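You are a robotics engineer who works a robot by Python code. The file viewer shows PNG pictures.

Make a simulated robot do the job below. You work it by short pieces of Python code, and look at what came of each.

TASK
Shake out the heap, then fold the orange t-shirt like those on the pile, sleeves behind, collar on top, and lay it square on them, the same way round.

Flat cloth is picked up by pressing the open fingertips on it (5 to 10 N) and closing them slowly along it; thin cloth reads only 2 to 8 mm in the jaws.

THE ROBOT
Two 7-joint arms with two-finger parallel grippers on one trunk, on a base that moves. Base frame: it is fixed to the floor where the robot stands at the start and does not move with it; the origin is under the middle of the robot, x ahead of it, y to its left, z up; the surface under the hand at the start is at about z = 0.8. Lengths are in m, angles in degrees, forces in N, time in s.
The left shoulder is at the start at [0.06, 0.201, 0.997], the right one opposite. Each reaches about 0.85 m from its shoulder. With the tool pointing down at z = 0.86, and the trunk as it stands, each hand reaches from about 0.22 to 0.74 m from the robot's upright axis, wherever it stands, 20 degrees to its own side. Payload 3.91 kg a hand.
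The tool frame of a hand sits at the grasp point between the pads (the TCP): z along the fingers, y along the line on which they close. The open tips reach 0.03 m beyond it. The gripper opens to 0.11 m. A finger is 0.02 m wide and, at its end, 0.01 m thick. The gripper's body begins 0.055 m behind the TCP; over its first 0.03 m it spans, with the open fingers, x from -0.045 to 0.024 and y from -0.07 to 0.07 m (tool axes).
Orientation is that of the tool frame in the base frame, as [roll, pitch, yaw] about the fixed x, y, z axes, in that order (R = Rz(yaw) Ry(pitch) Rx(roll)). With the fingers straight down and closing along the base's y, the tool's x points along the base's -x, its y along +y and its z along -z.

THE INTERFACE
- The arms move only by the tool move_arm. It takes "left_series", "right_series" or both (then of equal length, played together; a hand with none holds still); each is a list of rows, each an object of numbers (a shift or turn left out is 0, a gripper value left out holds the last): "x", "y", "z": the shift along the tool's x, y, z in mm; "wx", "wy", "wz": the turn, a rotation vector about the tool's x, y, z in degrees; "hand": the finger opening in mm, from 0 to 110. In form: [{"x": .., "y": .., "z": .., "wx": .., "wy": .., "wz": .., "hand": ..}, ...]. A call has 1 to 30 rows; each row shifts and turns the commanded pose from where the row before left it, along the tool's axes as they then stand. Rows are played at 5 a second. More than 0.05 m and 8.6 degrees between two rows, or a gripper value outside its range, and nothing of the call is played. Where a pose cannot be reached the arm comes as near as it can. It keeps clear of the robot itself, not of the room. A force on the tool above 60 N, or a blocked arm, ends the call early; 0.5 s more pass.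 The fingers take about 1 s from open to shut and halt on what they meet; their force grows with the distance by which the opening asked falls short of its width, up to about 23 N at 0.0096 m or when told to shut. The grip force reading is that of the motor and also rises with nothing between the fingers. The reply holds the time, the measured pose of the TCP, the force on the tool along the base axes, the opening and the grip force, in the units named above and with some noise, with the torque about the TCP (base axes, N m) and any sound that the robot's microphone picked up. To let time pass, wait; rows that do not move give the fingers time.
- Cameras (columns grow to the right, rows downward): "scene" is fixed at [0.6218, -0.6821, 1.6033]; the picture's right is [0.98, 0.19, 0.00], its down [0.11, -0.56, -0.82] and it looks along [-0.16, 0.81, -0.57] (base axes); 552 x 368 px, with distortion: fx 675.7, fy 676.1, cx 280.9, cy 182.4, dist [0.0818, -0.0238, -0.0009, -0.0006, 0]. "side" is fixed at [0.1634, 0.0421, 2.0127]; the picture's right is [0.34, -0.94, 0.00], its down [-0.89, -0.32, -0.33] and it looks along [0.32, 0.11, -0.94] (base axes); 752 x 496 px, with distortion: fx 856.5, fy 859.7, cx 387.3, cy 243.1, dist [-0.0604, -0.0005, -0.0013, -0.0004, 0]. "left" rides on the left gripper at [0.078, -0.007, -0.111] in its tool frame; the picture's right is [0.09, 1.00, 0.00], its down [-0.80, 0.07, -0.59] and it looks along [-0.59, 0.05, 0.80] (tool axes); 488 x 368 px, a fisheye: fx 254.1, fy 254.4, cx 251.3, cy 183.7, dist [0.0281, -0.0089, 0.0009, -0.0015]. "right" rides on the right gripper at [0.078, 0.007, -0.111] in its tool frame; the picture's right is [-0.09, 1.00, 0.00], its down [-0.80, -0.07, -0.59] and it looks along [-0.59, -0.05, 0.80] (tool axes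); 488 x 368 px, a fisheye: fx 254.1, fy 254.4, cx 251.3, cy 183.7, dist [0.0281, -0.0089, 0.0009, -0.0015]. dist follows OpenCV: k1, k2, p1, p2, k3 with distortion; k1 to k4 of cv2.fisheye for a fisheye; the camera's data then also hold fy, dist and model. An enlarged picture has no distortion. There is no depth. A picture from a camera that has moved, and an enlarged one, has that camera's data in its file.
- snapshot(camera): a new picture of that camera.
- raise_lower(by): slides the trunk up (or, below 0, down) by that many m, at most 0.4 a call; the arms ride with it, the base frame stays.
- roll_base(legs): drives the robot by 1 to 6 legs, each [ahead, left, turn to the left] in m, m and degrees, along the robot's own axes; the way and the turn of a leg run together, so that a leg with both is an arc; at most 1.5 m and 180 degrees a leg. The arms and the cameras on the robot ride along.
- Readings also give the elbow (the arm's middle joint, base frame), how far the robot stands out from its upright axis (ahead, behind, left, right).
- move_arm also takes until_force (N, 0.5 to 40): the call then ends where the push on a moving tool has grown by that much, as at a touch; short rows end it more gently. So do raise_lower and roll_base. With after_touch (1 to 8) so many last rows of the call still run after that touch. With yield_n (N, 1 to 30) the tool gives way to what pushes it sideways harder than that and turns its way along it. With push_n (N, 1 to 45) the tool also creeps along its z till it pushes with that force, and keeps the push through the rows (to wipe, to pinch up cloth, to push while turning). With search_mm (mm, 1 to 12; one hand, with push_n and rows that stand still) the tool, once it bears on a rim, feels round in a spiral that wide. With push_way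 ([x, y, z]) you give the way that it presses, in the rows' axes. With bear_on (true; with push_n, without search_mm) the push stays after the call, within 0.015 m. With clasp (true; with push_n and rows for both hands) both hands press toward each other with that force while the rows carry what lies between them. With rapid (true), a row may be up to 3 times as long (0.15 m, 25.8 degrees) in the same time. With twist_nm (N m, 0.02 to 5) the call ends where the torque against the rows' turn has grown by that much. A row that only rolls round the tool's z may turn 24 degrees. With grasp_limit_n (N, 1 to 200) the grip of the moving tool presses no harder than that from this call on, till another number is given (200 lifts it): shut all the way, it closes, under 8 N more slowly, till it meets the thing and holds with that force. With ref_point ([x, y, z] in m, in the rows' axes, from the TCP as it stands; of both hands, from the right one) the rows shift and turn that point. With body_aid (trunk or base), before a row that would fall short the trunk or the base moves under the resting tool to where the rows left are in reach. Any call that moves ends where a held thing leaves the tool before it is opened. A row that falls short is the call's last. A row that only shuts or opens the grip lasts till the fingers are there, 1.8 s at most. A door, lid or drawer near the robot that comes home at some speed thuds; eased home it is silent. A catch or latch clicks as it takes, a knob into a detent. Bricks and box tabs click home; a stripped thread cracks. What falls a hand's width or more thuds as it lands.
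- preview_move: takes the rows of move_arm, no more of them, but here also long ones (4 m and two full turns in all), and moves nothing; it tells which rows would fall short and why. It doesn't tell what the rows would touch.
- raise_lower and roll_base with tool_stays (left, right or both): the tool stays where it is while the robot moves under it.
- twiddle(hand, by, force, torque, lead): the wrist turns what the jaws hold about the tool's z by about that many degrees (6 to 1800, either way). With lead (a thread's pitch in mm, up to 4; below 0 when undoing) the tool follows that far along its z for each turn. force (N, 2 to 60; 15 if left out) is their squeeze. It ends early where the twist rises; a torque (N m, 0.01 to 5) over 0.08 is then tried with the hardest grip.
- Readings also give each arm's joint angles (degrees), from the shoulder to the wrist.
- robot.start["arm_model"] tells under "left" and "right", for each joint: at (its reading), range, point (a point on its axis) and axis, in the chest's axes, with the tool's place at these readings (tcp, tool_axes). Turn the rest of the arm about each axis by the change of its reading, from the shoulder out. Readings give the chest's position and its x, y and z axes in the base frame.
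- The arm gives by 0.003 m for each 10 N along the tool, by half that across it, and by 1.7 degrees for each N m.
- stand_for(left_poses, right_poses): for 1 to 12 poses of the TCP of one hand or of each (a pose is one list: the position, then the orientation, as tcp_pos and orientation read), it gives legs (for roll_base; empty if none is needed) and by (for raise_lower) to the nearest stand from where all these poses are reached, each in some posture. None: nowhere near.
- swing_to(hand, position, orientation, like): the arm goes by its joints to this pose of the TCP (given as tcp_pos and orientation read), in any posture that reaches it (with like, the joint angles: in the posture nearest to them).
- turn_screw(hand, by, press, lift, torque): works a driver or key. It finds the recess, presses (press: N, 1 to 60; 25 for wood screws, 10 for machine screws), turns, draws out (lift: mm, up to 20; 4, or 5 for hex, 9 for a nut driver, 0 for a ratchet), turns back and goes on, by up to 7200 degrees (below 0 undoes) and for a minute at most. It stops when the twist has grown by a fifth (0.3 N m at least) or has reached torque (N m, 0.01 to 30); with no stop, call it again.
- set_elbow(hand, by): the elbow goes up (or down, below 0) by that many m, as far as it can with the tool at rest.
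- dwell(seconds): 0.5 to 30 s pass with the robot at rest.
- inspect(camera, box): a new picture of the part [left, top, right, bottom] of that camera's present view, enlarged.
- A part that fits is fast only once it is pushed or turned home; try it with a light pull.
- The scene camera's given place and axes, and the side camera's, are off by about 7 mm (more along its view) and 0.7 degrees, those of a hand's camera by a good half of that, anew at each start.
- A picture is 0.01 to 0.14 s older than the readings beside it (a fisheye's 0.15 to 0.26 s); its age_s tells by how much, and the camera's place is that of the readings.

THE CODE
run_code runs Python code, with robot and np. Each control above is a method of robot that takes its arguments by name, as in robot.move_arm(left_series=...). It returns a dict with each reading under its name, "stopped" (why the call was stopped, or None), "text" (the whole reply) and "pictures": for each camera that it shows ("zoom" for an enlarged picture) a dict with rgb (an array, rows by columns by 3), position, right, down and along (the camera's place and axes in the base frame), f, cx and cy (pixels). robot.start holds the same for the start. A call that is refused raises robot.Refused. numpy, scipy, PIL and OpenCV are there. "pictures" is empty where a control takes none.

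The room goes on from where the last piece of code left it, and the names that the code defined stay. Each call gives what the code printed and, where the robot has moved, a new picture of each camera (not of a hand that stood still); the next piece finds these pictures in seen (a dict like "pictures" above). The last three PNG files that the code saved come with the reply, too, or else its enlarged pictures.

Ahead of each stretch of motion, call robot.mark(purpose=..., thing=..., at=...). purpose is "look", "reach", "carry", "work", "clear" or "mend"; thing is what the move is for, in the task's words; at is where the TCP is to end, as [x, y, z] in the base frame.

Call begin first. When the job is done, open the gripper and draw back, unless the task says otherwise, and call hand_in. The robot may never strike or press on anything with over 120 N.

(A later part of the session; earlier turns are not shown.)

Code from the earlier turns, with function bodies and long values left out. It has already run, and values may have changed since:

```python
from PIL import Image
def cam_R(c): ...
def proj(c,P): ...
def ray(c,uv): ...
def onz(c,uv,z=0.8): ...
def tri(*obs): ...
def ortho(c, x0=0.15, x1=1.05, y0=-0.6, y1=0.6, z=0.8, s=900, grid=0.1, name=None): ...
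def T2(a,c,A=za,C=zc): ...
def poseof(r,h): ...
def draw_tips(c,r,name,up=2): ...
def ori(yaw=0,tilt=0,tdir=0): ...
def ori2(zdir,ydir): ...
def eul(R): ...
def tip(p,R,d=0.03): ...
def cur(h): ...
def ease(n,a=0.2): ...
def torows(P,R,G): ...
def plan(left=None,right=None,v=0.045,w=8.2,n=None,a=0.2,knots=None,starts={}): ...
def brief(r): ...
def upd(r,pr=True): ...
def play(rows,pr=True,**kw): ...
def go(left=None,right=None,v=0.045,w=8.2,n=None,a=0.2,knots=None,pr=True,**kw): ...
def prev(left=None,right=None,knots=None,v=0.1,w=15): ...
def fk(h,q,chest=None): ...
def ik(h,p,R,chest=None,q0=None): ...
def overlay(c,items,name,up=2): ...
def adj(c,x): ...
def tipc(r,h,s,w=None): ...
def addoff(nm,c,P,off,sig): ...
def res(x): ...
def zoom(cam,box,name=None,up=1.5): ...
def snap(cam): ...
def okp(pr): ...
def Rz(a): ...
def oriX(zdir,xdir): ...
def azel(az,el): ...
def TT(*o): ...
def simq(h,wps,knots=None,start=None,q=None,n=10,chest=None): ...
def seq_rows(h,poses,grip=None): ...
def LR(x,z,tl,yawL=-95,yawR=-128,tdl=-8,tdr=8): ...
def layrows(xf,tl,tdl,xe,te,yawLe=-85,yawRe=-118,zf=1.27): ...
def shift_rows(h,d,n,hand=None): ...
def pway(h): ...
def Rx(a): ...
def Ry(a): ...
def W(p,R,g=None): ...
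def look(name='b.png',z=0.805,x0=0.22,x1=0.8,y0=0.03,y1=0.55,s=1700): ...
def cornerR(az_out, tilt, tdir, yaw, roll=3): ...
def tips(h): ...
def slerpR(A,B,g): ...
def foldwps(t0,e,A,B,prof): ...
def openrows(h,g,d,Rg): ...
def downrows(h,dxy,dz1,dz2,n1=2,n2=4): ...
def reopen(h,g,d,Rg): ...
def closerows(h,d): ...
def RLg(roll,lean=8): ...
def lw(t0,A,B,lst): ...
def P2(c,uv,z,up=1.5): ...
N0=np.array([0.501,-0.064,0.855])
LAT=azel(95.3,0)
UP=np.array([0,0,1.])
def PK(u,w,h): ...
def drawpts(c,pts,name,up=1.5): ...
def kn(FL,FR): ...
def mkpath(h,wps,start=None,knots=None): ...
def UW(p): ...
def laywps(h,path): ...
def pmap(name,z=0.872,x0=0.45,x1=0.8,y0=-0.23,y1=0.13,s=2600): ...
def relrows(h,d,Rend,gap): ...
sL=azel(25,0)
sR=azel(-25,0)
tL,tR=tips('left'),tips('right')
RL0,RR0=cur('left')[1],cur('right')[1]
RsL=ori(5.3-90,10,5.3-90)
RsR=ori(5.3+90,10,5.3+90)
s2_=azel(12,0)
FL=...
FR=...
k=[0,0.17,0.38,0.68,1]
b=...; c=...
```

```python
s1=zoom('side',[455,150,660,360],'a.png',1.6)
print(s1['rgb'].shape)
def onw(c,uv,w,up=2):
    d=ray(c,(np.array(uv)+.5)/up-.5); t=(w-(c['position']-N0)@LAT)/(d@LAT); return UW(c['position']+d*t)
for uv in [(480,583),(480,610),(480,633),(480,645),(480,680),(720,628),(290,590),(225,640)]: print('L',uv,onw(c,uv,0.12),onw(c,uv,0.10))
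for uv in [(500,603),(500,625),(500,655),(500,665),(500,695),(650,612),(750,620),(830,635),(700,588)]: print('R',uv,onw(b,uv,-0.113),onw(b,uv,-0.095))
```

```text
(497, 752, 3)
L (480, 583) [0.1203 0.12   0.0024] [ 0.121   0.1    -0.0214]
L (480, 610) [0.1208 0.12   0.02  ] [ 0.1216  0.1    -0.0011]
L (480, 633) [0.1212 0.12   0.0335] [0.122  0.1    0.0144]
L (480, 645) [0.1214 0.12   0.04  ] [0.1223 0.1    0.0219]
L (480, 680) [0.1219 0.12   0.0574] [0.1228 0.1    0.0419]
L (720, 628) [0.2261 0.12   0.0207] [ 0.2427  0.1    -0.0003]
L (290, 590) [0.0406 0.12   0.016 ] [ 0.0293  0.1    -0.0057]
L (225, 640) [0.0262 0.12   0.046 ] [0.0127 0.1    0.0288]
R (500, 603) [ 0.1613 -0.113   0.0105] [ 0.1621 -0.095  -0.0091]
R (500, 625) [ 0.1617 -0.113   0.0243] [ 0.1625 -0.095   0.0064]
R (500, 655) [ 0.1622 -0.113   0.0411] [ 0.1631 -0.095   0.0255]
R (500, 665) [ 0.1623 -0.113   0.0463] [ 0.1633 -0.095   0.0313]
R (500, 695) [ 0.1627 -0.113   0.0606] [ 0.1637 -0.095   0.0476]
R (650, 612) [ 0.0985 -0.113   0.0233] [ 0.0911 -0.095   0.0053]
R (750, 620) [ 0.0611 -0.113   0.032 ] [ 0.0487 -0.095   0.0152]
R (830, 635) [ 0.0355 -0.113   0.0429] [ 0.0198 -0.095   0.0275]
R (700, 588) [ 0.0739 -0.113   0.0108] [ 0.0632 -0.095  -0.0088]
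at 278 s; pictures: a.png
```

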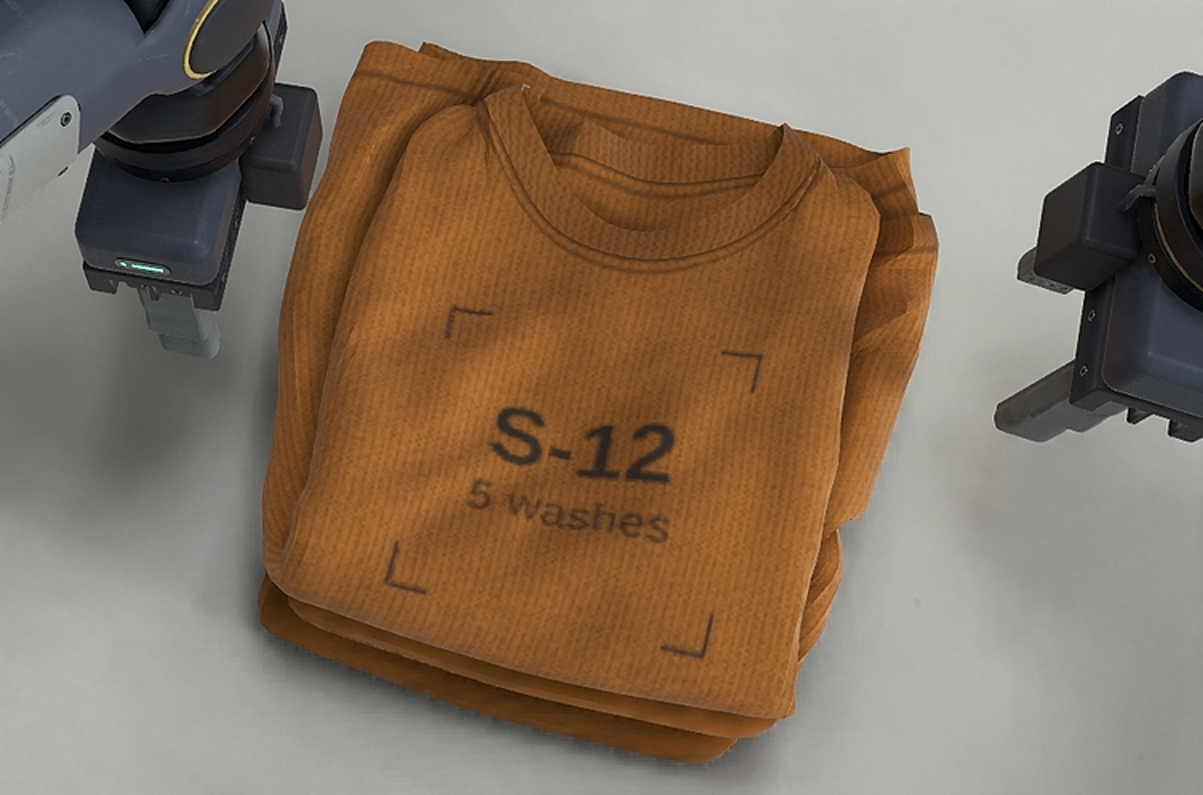

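```python
RsL=ori(5.3-90,7,5.3-90); RsR=ori(5.3+90,7,5.3+90)
FL=[W(PK(0.150,0.143,0.008),RsL,70),W(PK(0.153,0.128,0.004),RsL,70),W(PK(0.153,0.116,0.004),RsL,70),W(PK(0.153,0.104,0.005),RsL,70)]
FR=[W(PK(0.168,-0.138,0.008),RsR,58),W(PK(0.169,-0.124,0.004),RsR,58),W(PK(0.169,-0.113,0.004),RsR,58),W(PK(0.169,-0.103,0.005),RsR,58)]
k=[0,0.36,0.56,0.77,1]
if okp(prev(FL,FR,knots=k)):
    robot.mark(purpose='work',thing='square the sides of the orange t-shirt on the pile',at=[0.66,-0.049,0.89])
    go(FL,FR,v=0.011,knots=k)
    print(UW(tips('left')),UW(tips('right')))
    raw=pmap('a.png')
    b=zoom('right',[60,60,440,230],'b.png',1.6)
    c=zoom('left',[60,60,440,230],'c.png',1.6)
```

```text
every row is in reach
t=281.4 stop=None
 left p=[0.6434, 0.0584, 0.8897] o=[-179.7, 6.7, 95.3] F=[0.5, 2.3, 0.3] w=0.0697 gf=0.0 q=[2.9, 63.1, 32.9, 49.3, -43.1, 79.2, -59.6]
 right p=[0.6793, -0.1545, 0.8904] o=[-179.8, 6.7, -84.8] F=[0.3, -2.1, 1.6] w=0.0581 gf=0.0 q=[-8.2, 69.7, 4.6, 29.5, -17.5, 83.7, -82.7]
["left joints allow a turn about the tool's z of: [120.0, -250.0]", "right joints allow a turn about the tool's z of: [260.0, -90.0]"]
[0.1529 0.1052 0.0049] [ 0.1693 -0.1031  0.0056]
at 282 s; pictures: scene, right, left, side, a.png, b.png, c.png
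```

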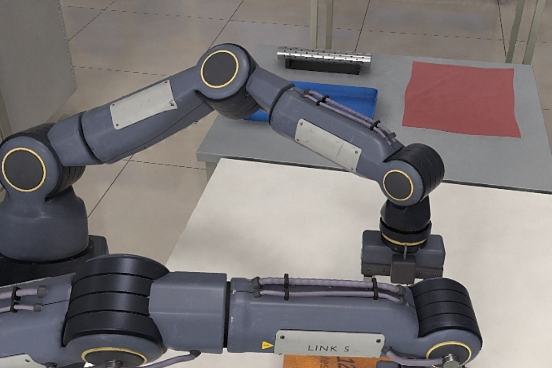

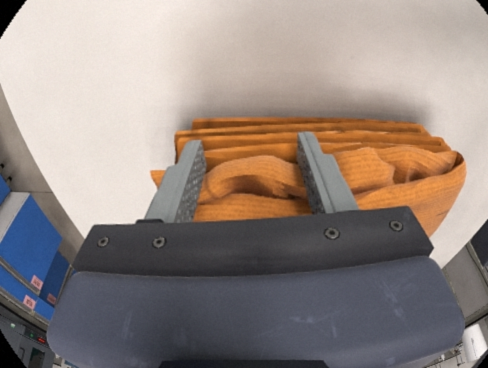

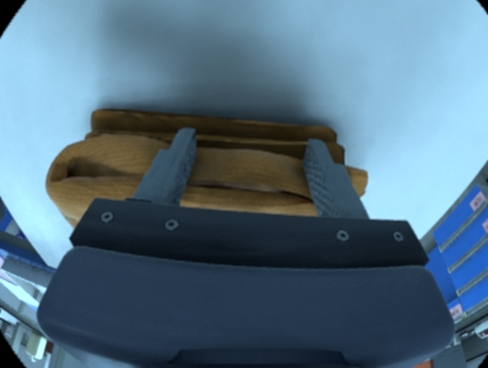

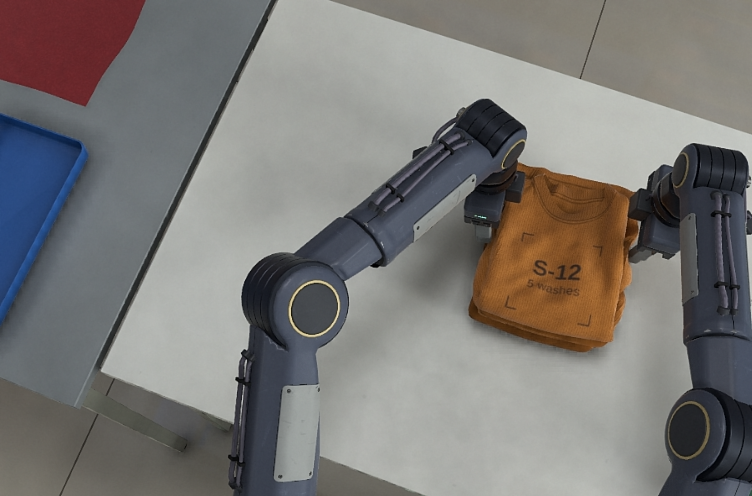

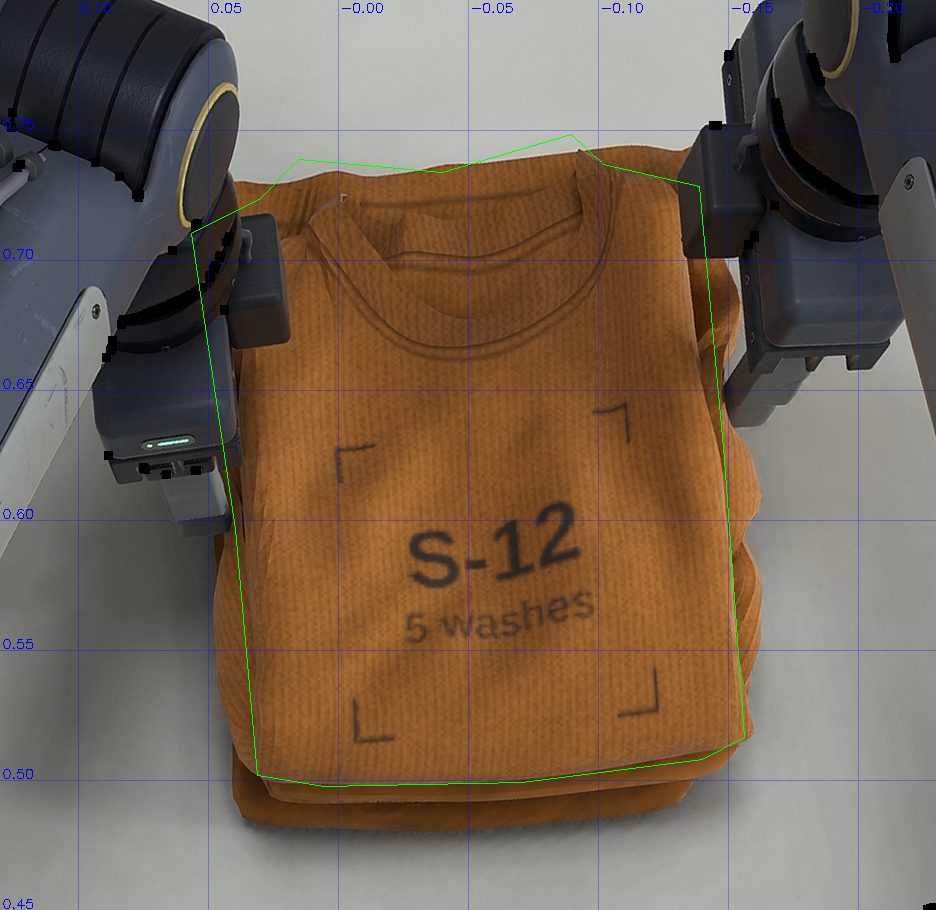

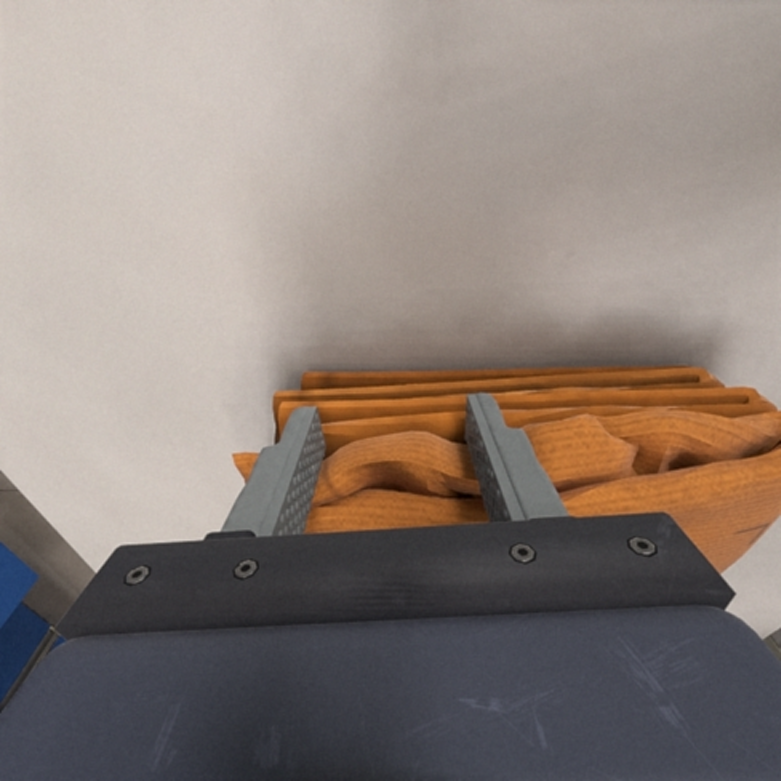

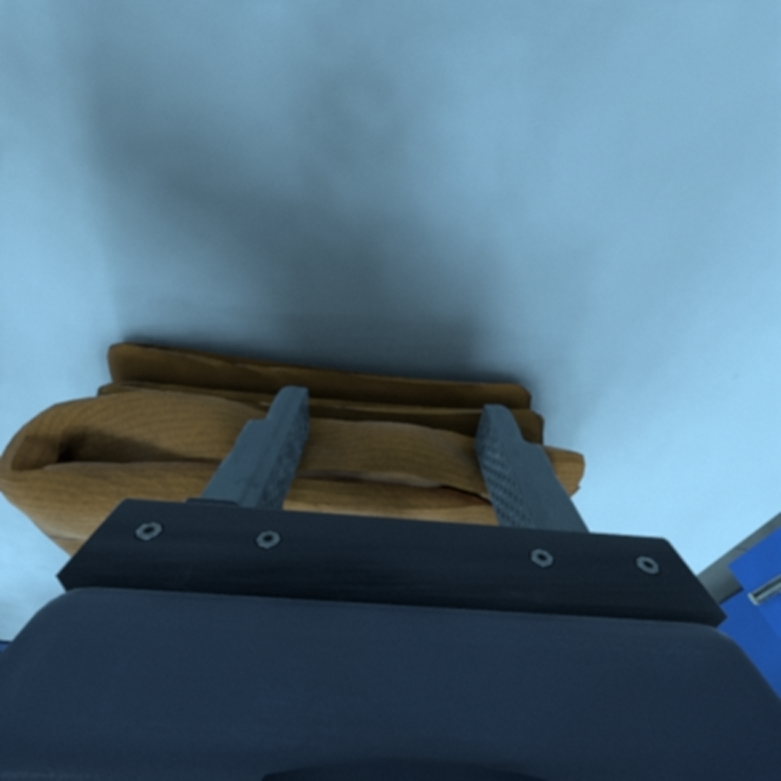

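```python
FL=[W(PK(0.153,0.118,0.007),RsL,70),W(PK(0.150,0.145,0.014),RsL,70),W(PK(0.135,0.185,0.05),RsL,70)]
FR=[W(PK(0.169,-0.117,0.008),RsR,58),W(PK(0.164,-0.143,0.015),RsR,58),W(PK(0.145,-0.183,0.05),RsR,70)]
k=[0,0.3,0.6,1]
if okp(prev(FL,FR,knots=k)):
    robot.mark(purpose='clear',thing='hands away from the orange t-shirt and the pile',at=[0.62,0.137,0.935])
    go(FL,FR,v=0.022,knots=k)
    raw=pmap('a.png')
    b=zoom('right',[100,60,440,230],'b.png',2)
    c=zoom('left',[80,60,420,230],'c.png',2)
```

```text
every row is in reach
t=284.1 stop=None
 left p=[0.6178, 0.1356, 0.934] o=[179.8, 7.2, 95.2] F=[0.2, 0.3, -0.5] w=0.0697 gf=0.2 q=[12.1, 52.6, 36.0, 57.6, -41.3, 80.8, -64.3]
 right p=[0.6625, -0.2372, 0.9335] o=[179.9, 7.2, -84.6] F=[0.3, -0.6, -0.2] w=0.0709 gf=0.1 q=[-2.1, 59.7, 4.9, 36.5, -17.1, 85.8, -89.0]
["left joints allow a turn about the tool's z of: [110.0, -260.0]", "right joints allow a turn about the tool's z of: [270.0, -90.0]"]
at 284 s; pictures: scene, right, left, side, a.png, b.png, c.png
```

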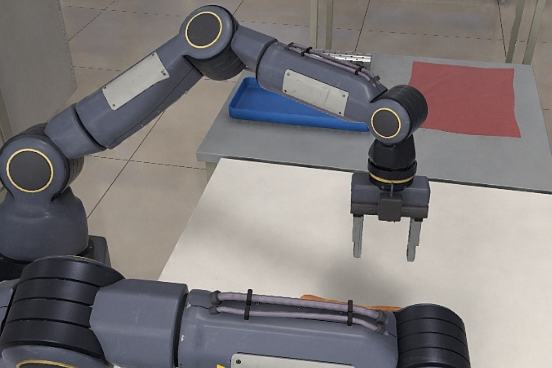

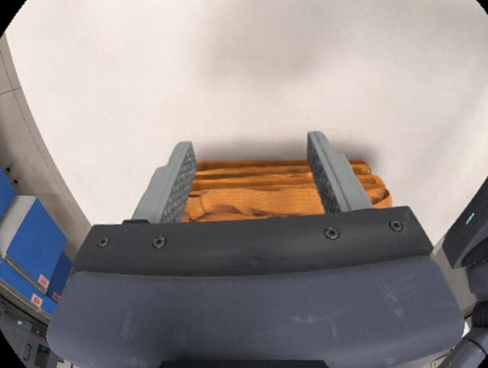

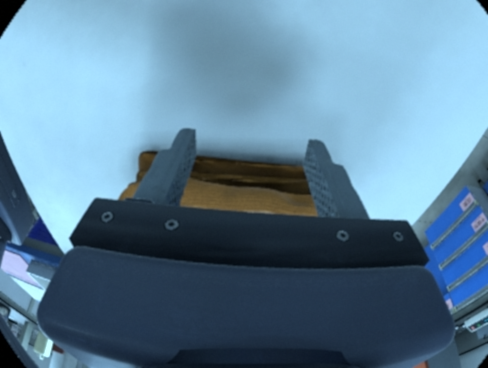

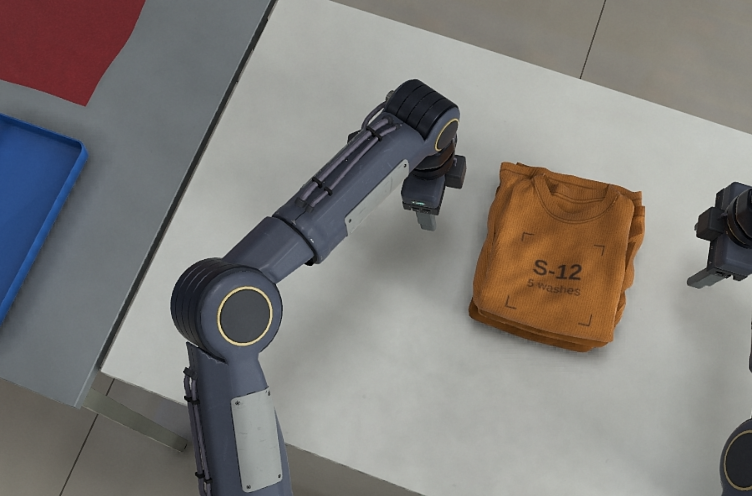

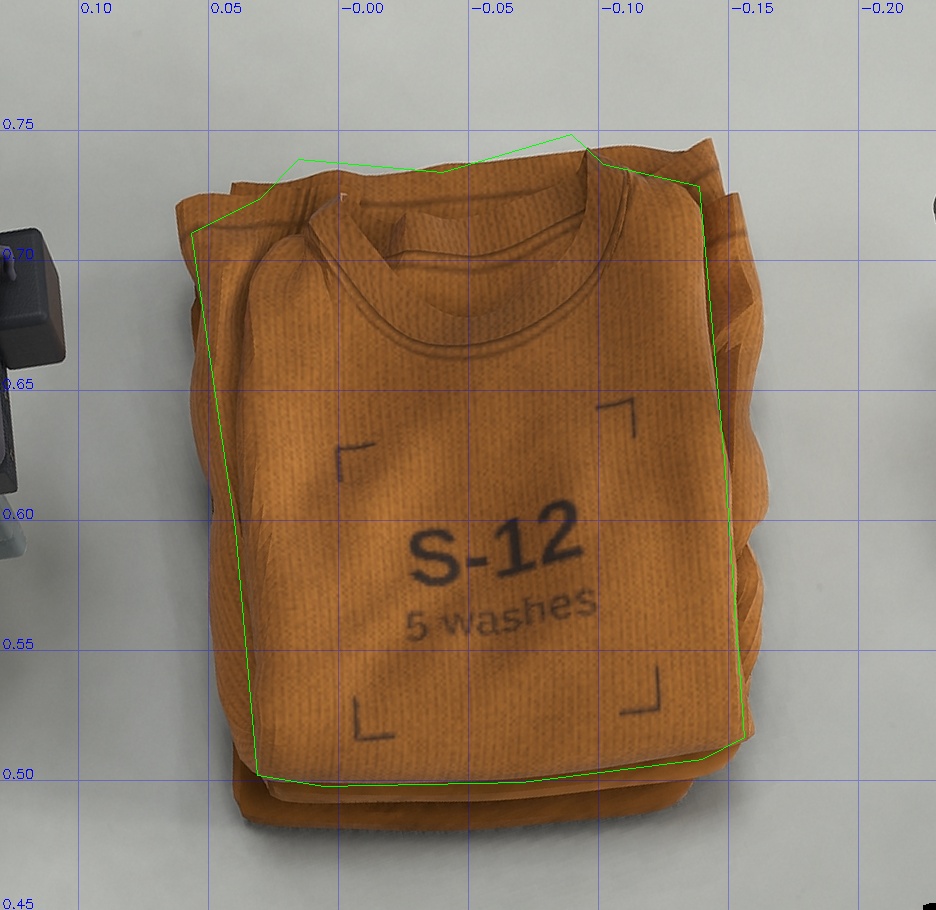

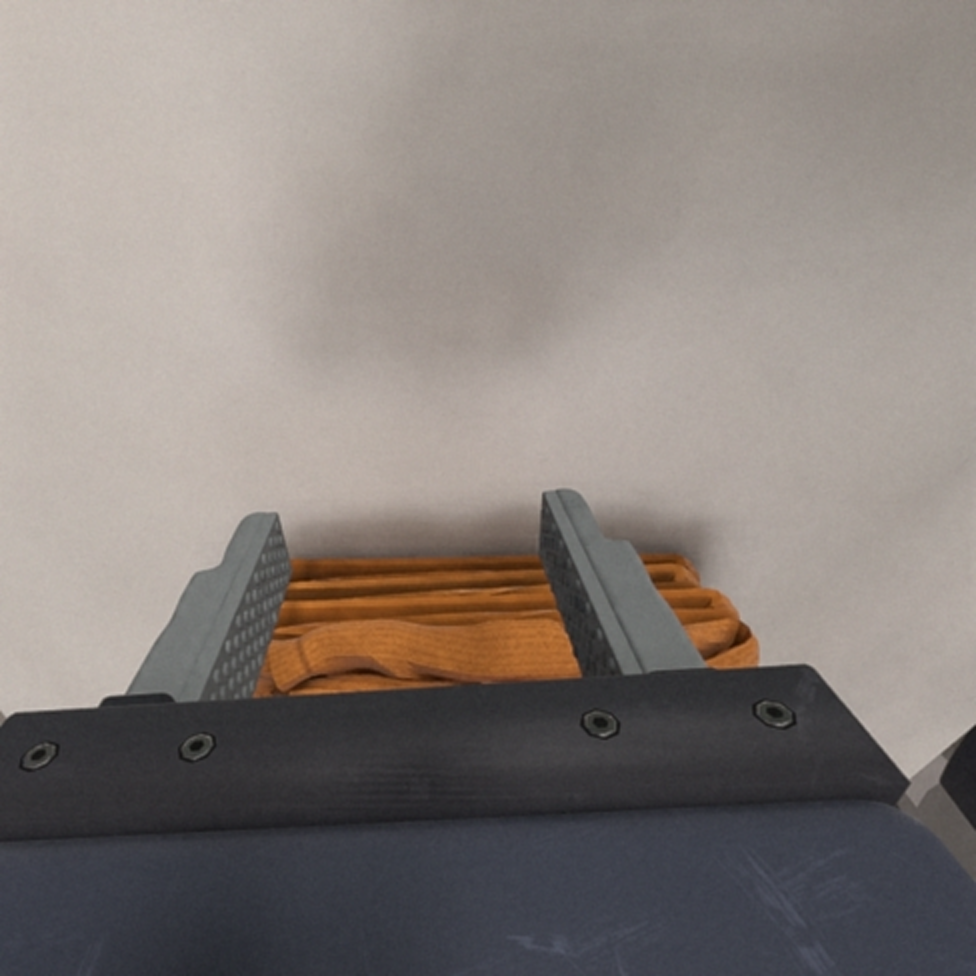

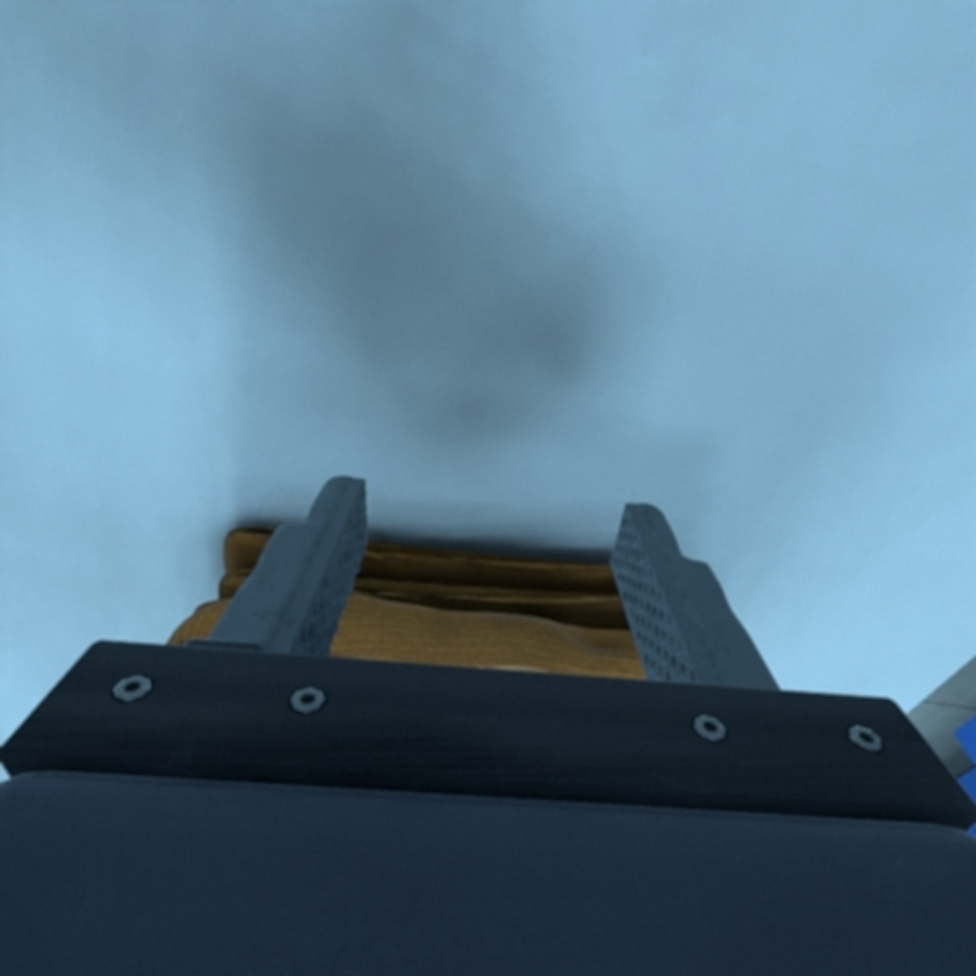

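```python
FL=[W([0.55,0.16,0.96],RsL,70),W([0.46,0.18,0.98],RsL,70)]
FR=[W([0.56,-0.26,0.96],RsR,70),W([0.42,-0.28,0.98],RsR,70)]
k=[0,0.45,1]
if okp(prev(FL,FR,knots=k)):
    robot.mark(purpose='clear',thing='hands back from the pile',at=[0.46,0.18,1.01])
    go(FL,FR,v=0.04,knots=k)
    s1=zoom('side',[455,150,660,360],'a.png',1.6)
    sc=zoom('scene',[265,270,485,368],'b.png',2)
```

```text
every row is in reach
t=286.2 stop=None
 left p=[0.4599, 0.1838, 1.0097] o=[-179.9, 7.2, 95.2] F=[0.2, 0.5, -0.2] w=0.0697 gf=0.1 q=[30.2, 22.0, 43.8, 91.2, -28.6, 76.4, -65.6]
 right p=[0.4202, -0.2835, 1.0098] o=[-179.8, 7.1, -84.6] F=[0.7, -0.6, 0.1] w=0.0709 gf=0.2 q=[2.0, 11.5, 6.1, 99.0, -14.9, 71.4, -86.2]
["left joints allow a turn about the tool's z of: [130.0, -250.0]", "right joints allow a turn about the tool's z of: [260.0, -90.0]"]
at 286 s; pictures: scene, right, left, side, a.png, b.png
```

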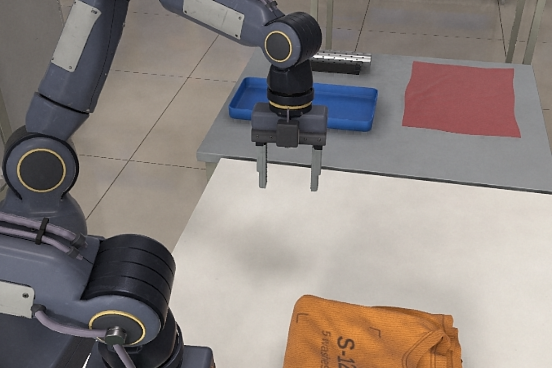

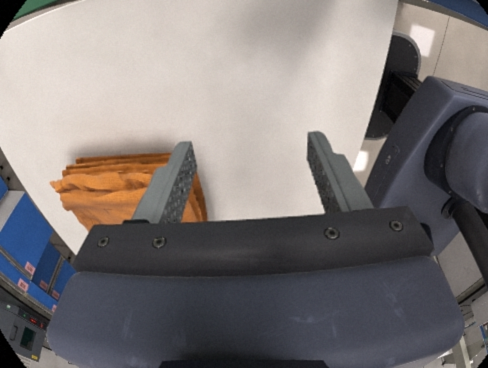

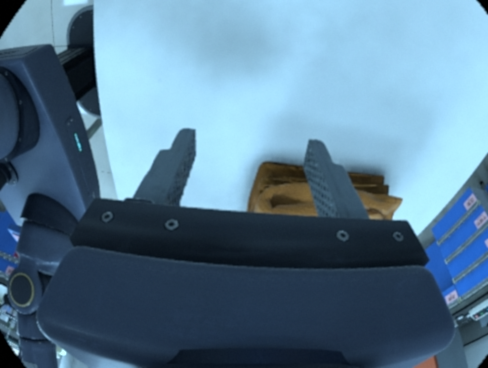

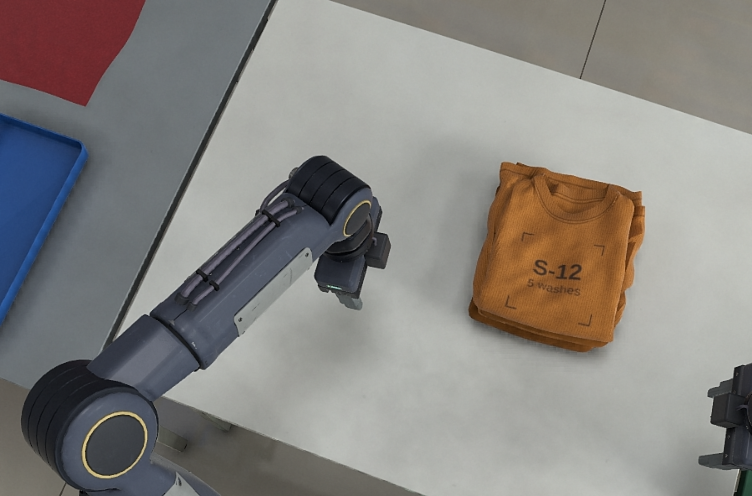

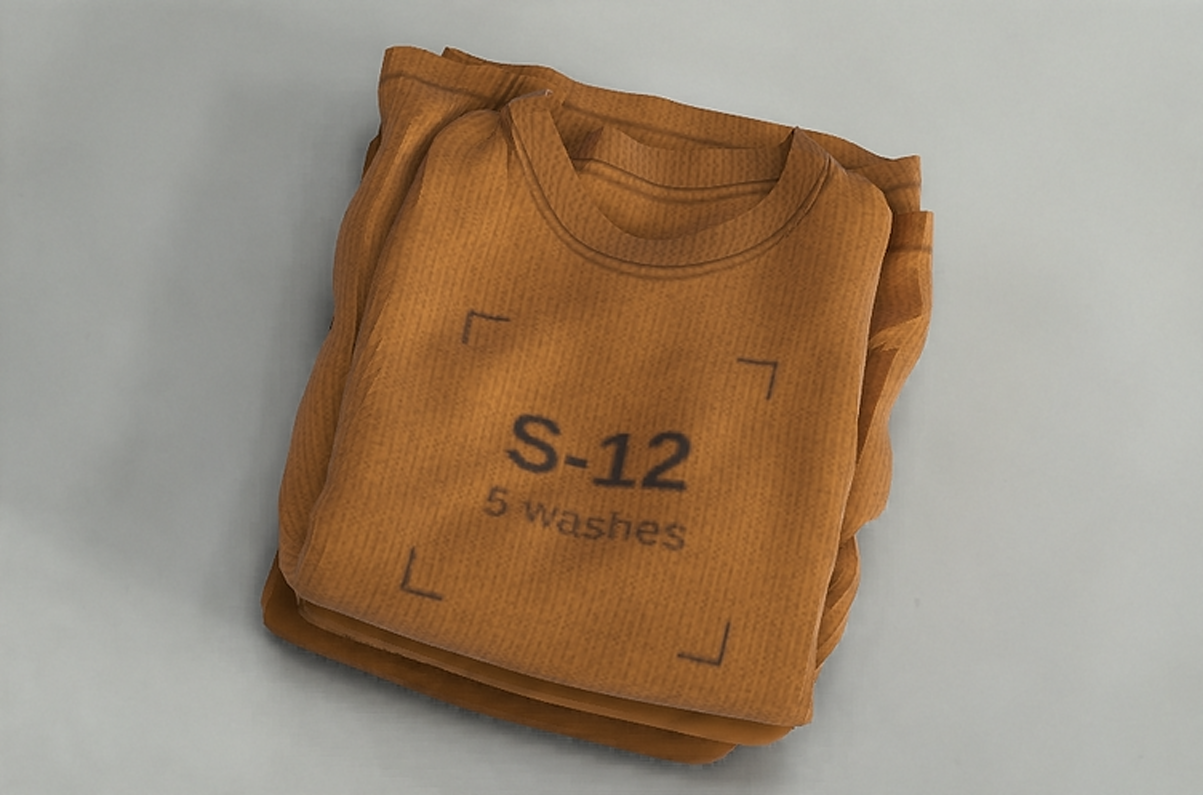

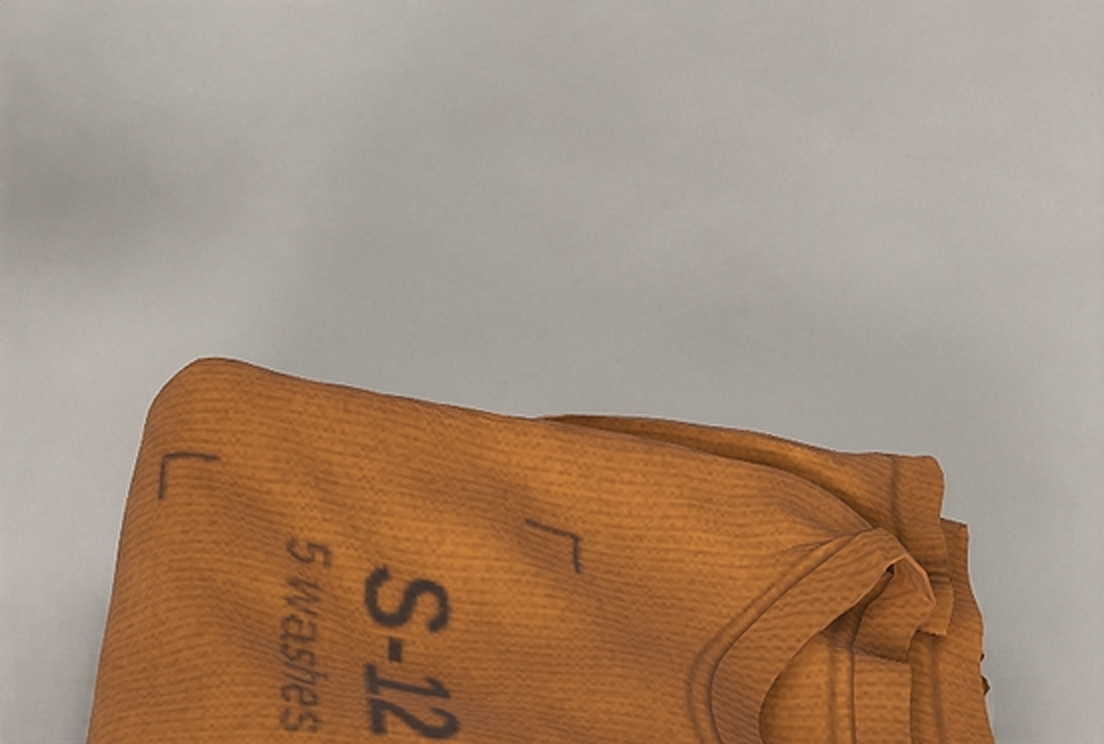

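```python
for n,a_,b_ in [('bracket near-left',(404,588),(166,455)),('bracket far-left',(471,314),(576,537)),('dash',(577,463),(400,656)),('collar front',(650,268),(695,690)),('hem corner L',(387,48),(938,458)),('hem corner L2',(447,48),(966,525)),('collar L',(549,91),(893,563))]:
    P,e=TT((s1,a_,1.6),(sc,b_,2)); print(n,UW(P),e)
for n,uv,z in [('near-left',(288,590),0.875),('near-right',(810,722),0.87),('right mid',(890,480),0.872),('right far',(933,212),0.875),('far right tip',(918,156),0.862),('left mid',(335,260),0.87),('left near',(280,510),0.87)]:
    print(n,UW(P2(s1,uv,z,1.6)))
b=zoom('right',[40,120,220,230],'b.png',1.5)
c=zoom('left',[235,130,415,230],'c.png',1.5)
f=snap('scene'); Image.fromarray(np.hstack([robot.start['pictures']['scene']['rgb'],f['rgb']])).save('d.png')
```

```text
bracket near-left [0.0131 0.0564 0.0409] [0.0003 0.0003]
bracket far-left [0.1285 0.0525 0.0241] [0.0003 0.0003]
dash [0.0805 0.0035 0.0255] [0.0005 0.0005]
collar front [ 0.1584 -0.0079  0.0344] [0.0002 0.0002]
hem corner L [0.2345 0.1051 0.0117] [0.0008 0.0008]
hem corner L2 [0.241  0.0823 0.0091] [0.0002 0.0002]
collar L [0.2162 0.0418 0.0363] [0.0029 0.0029]
near-left [0.008  0.0957 0.02  ]
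near-right [ 0.0083 -0.0974  0.015 ]
right mid [ 0.1055 -0.1108  0.017 ]
right far [ 0.2144 -0.1095  0.02  ]
far right tip [ 0.2424 -0.1032  0.007 ]
left mid [0.1405 0.1061 0.015 ]
left near [0.0386 0.1049 0.015 ]
at 286 s; pictures: b.png, c.png, d.png
```

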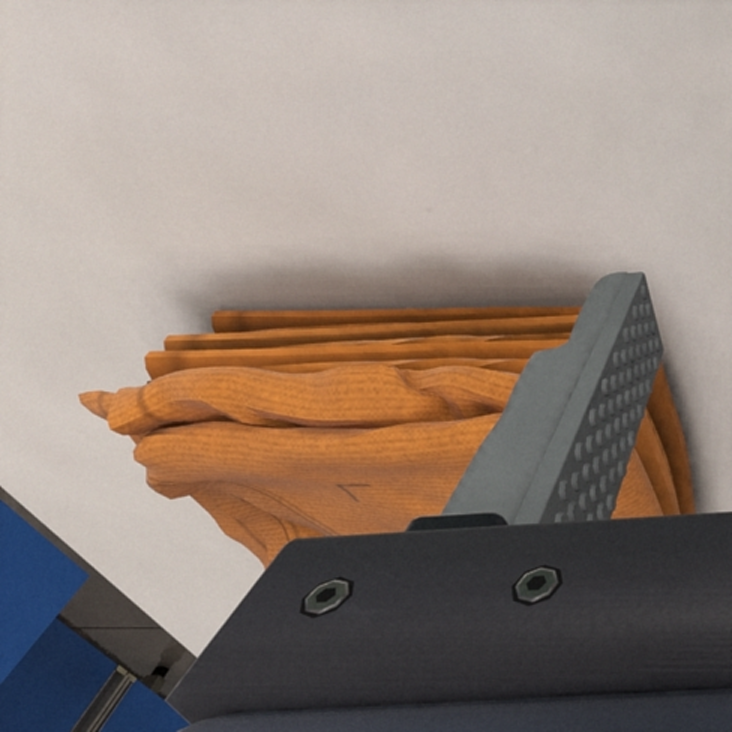

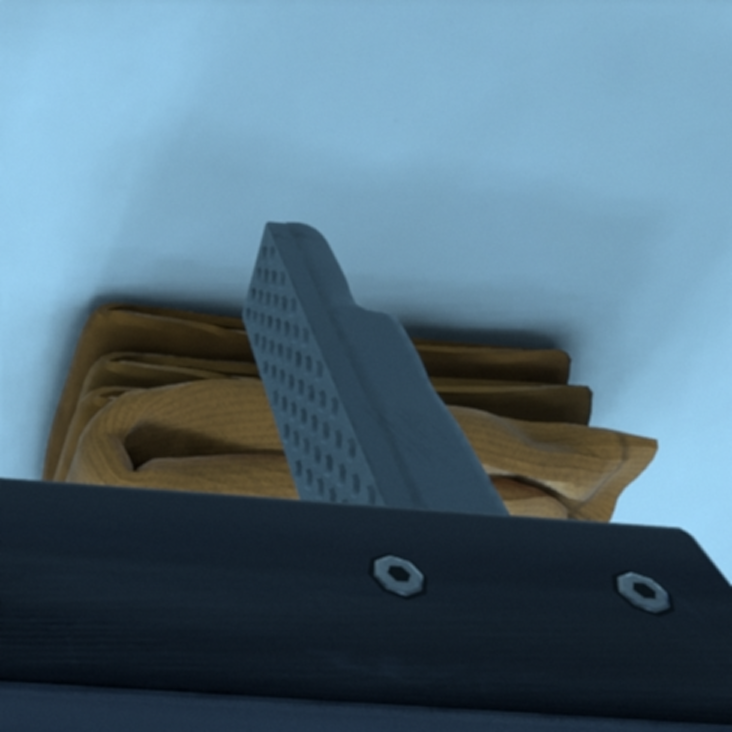

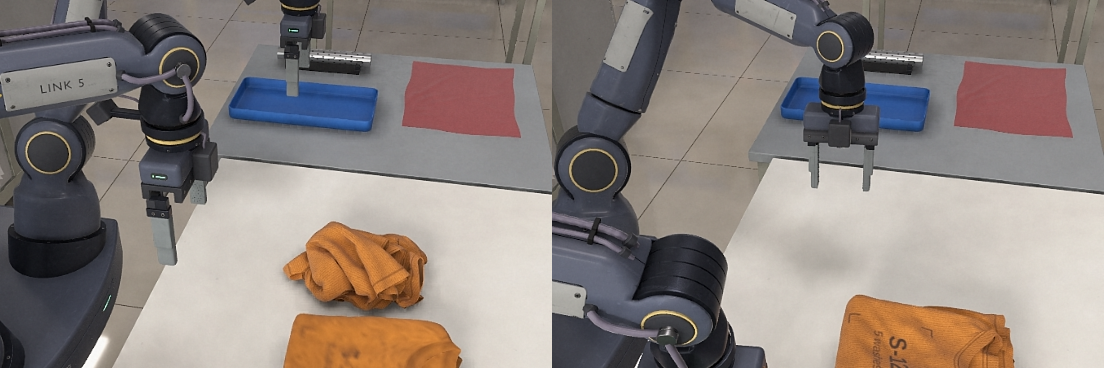

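Request:
hand_in()

```text
Handed in.
```

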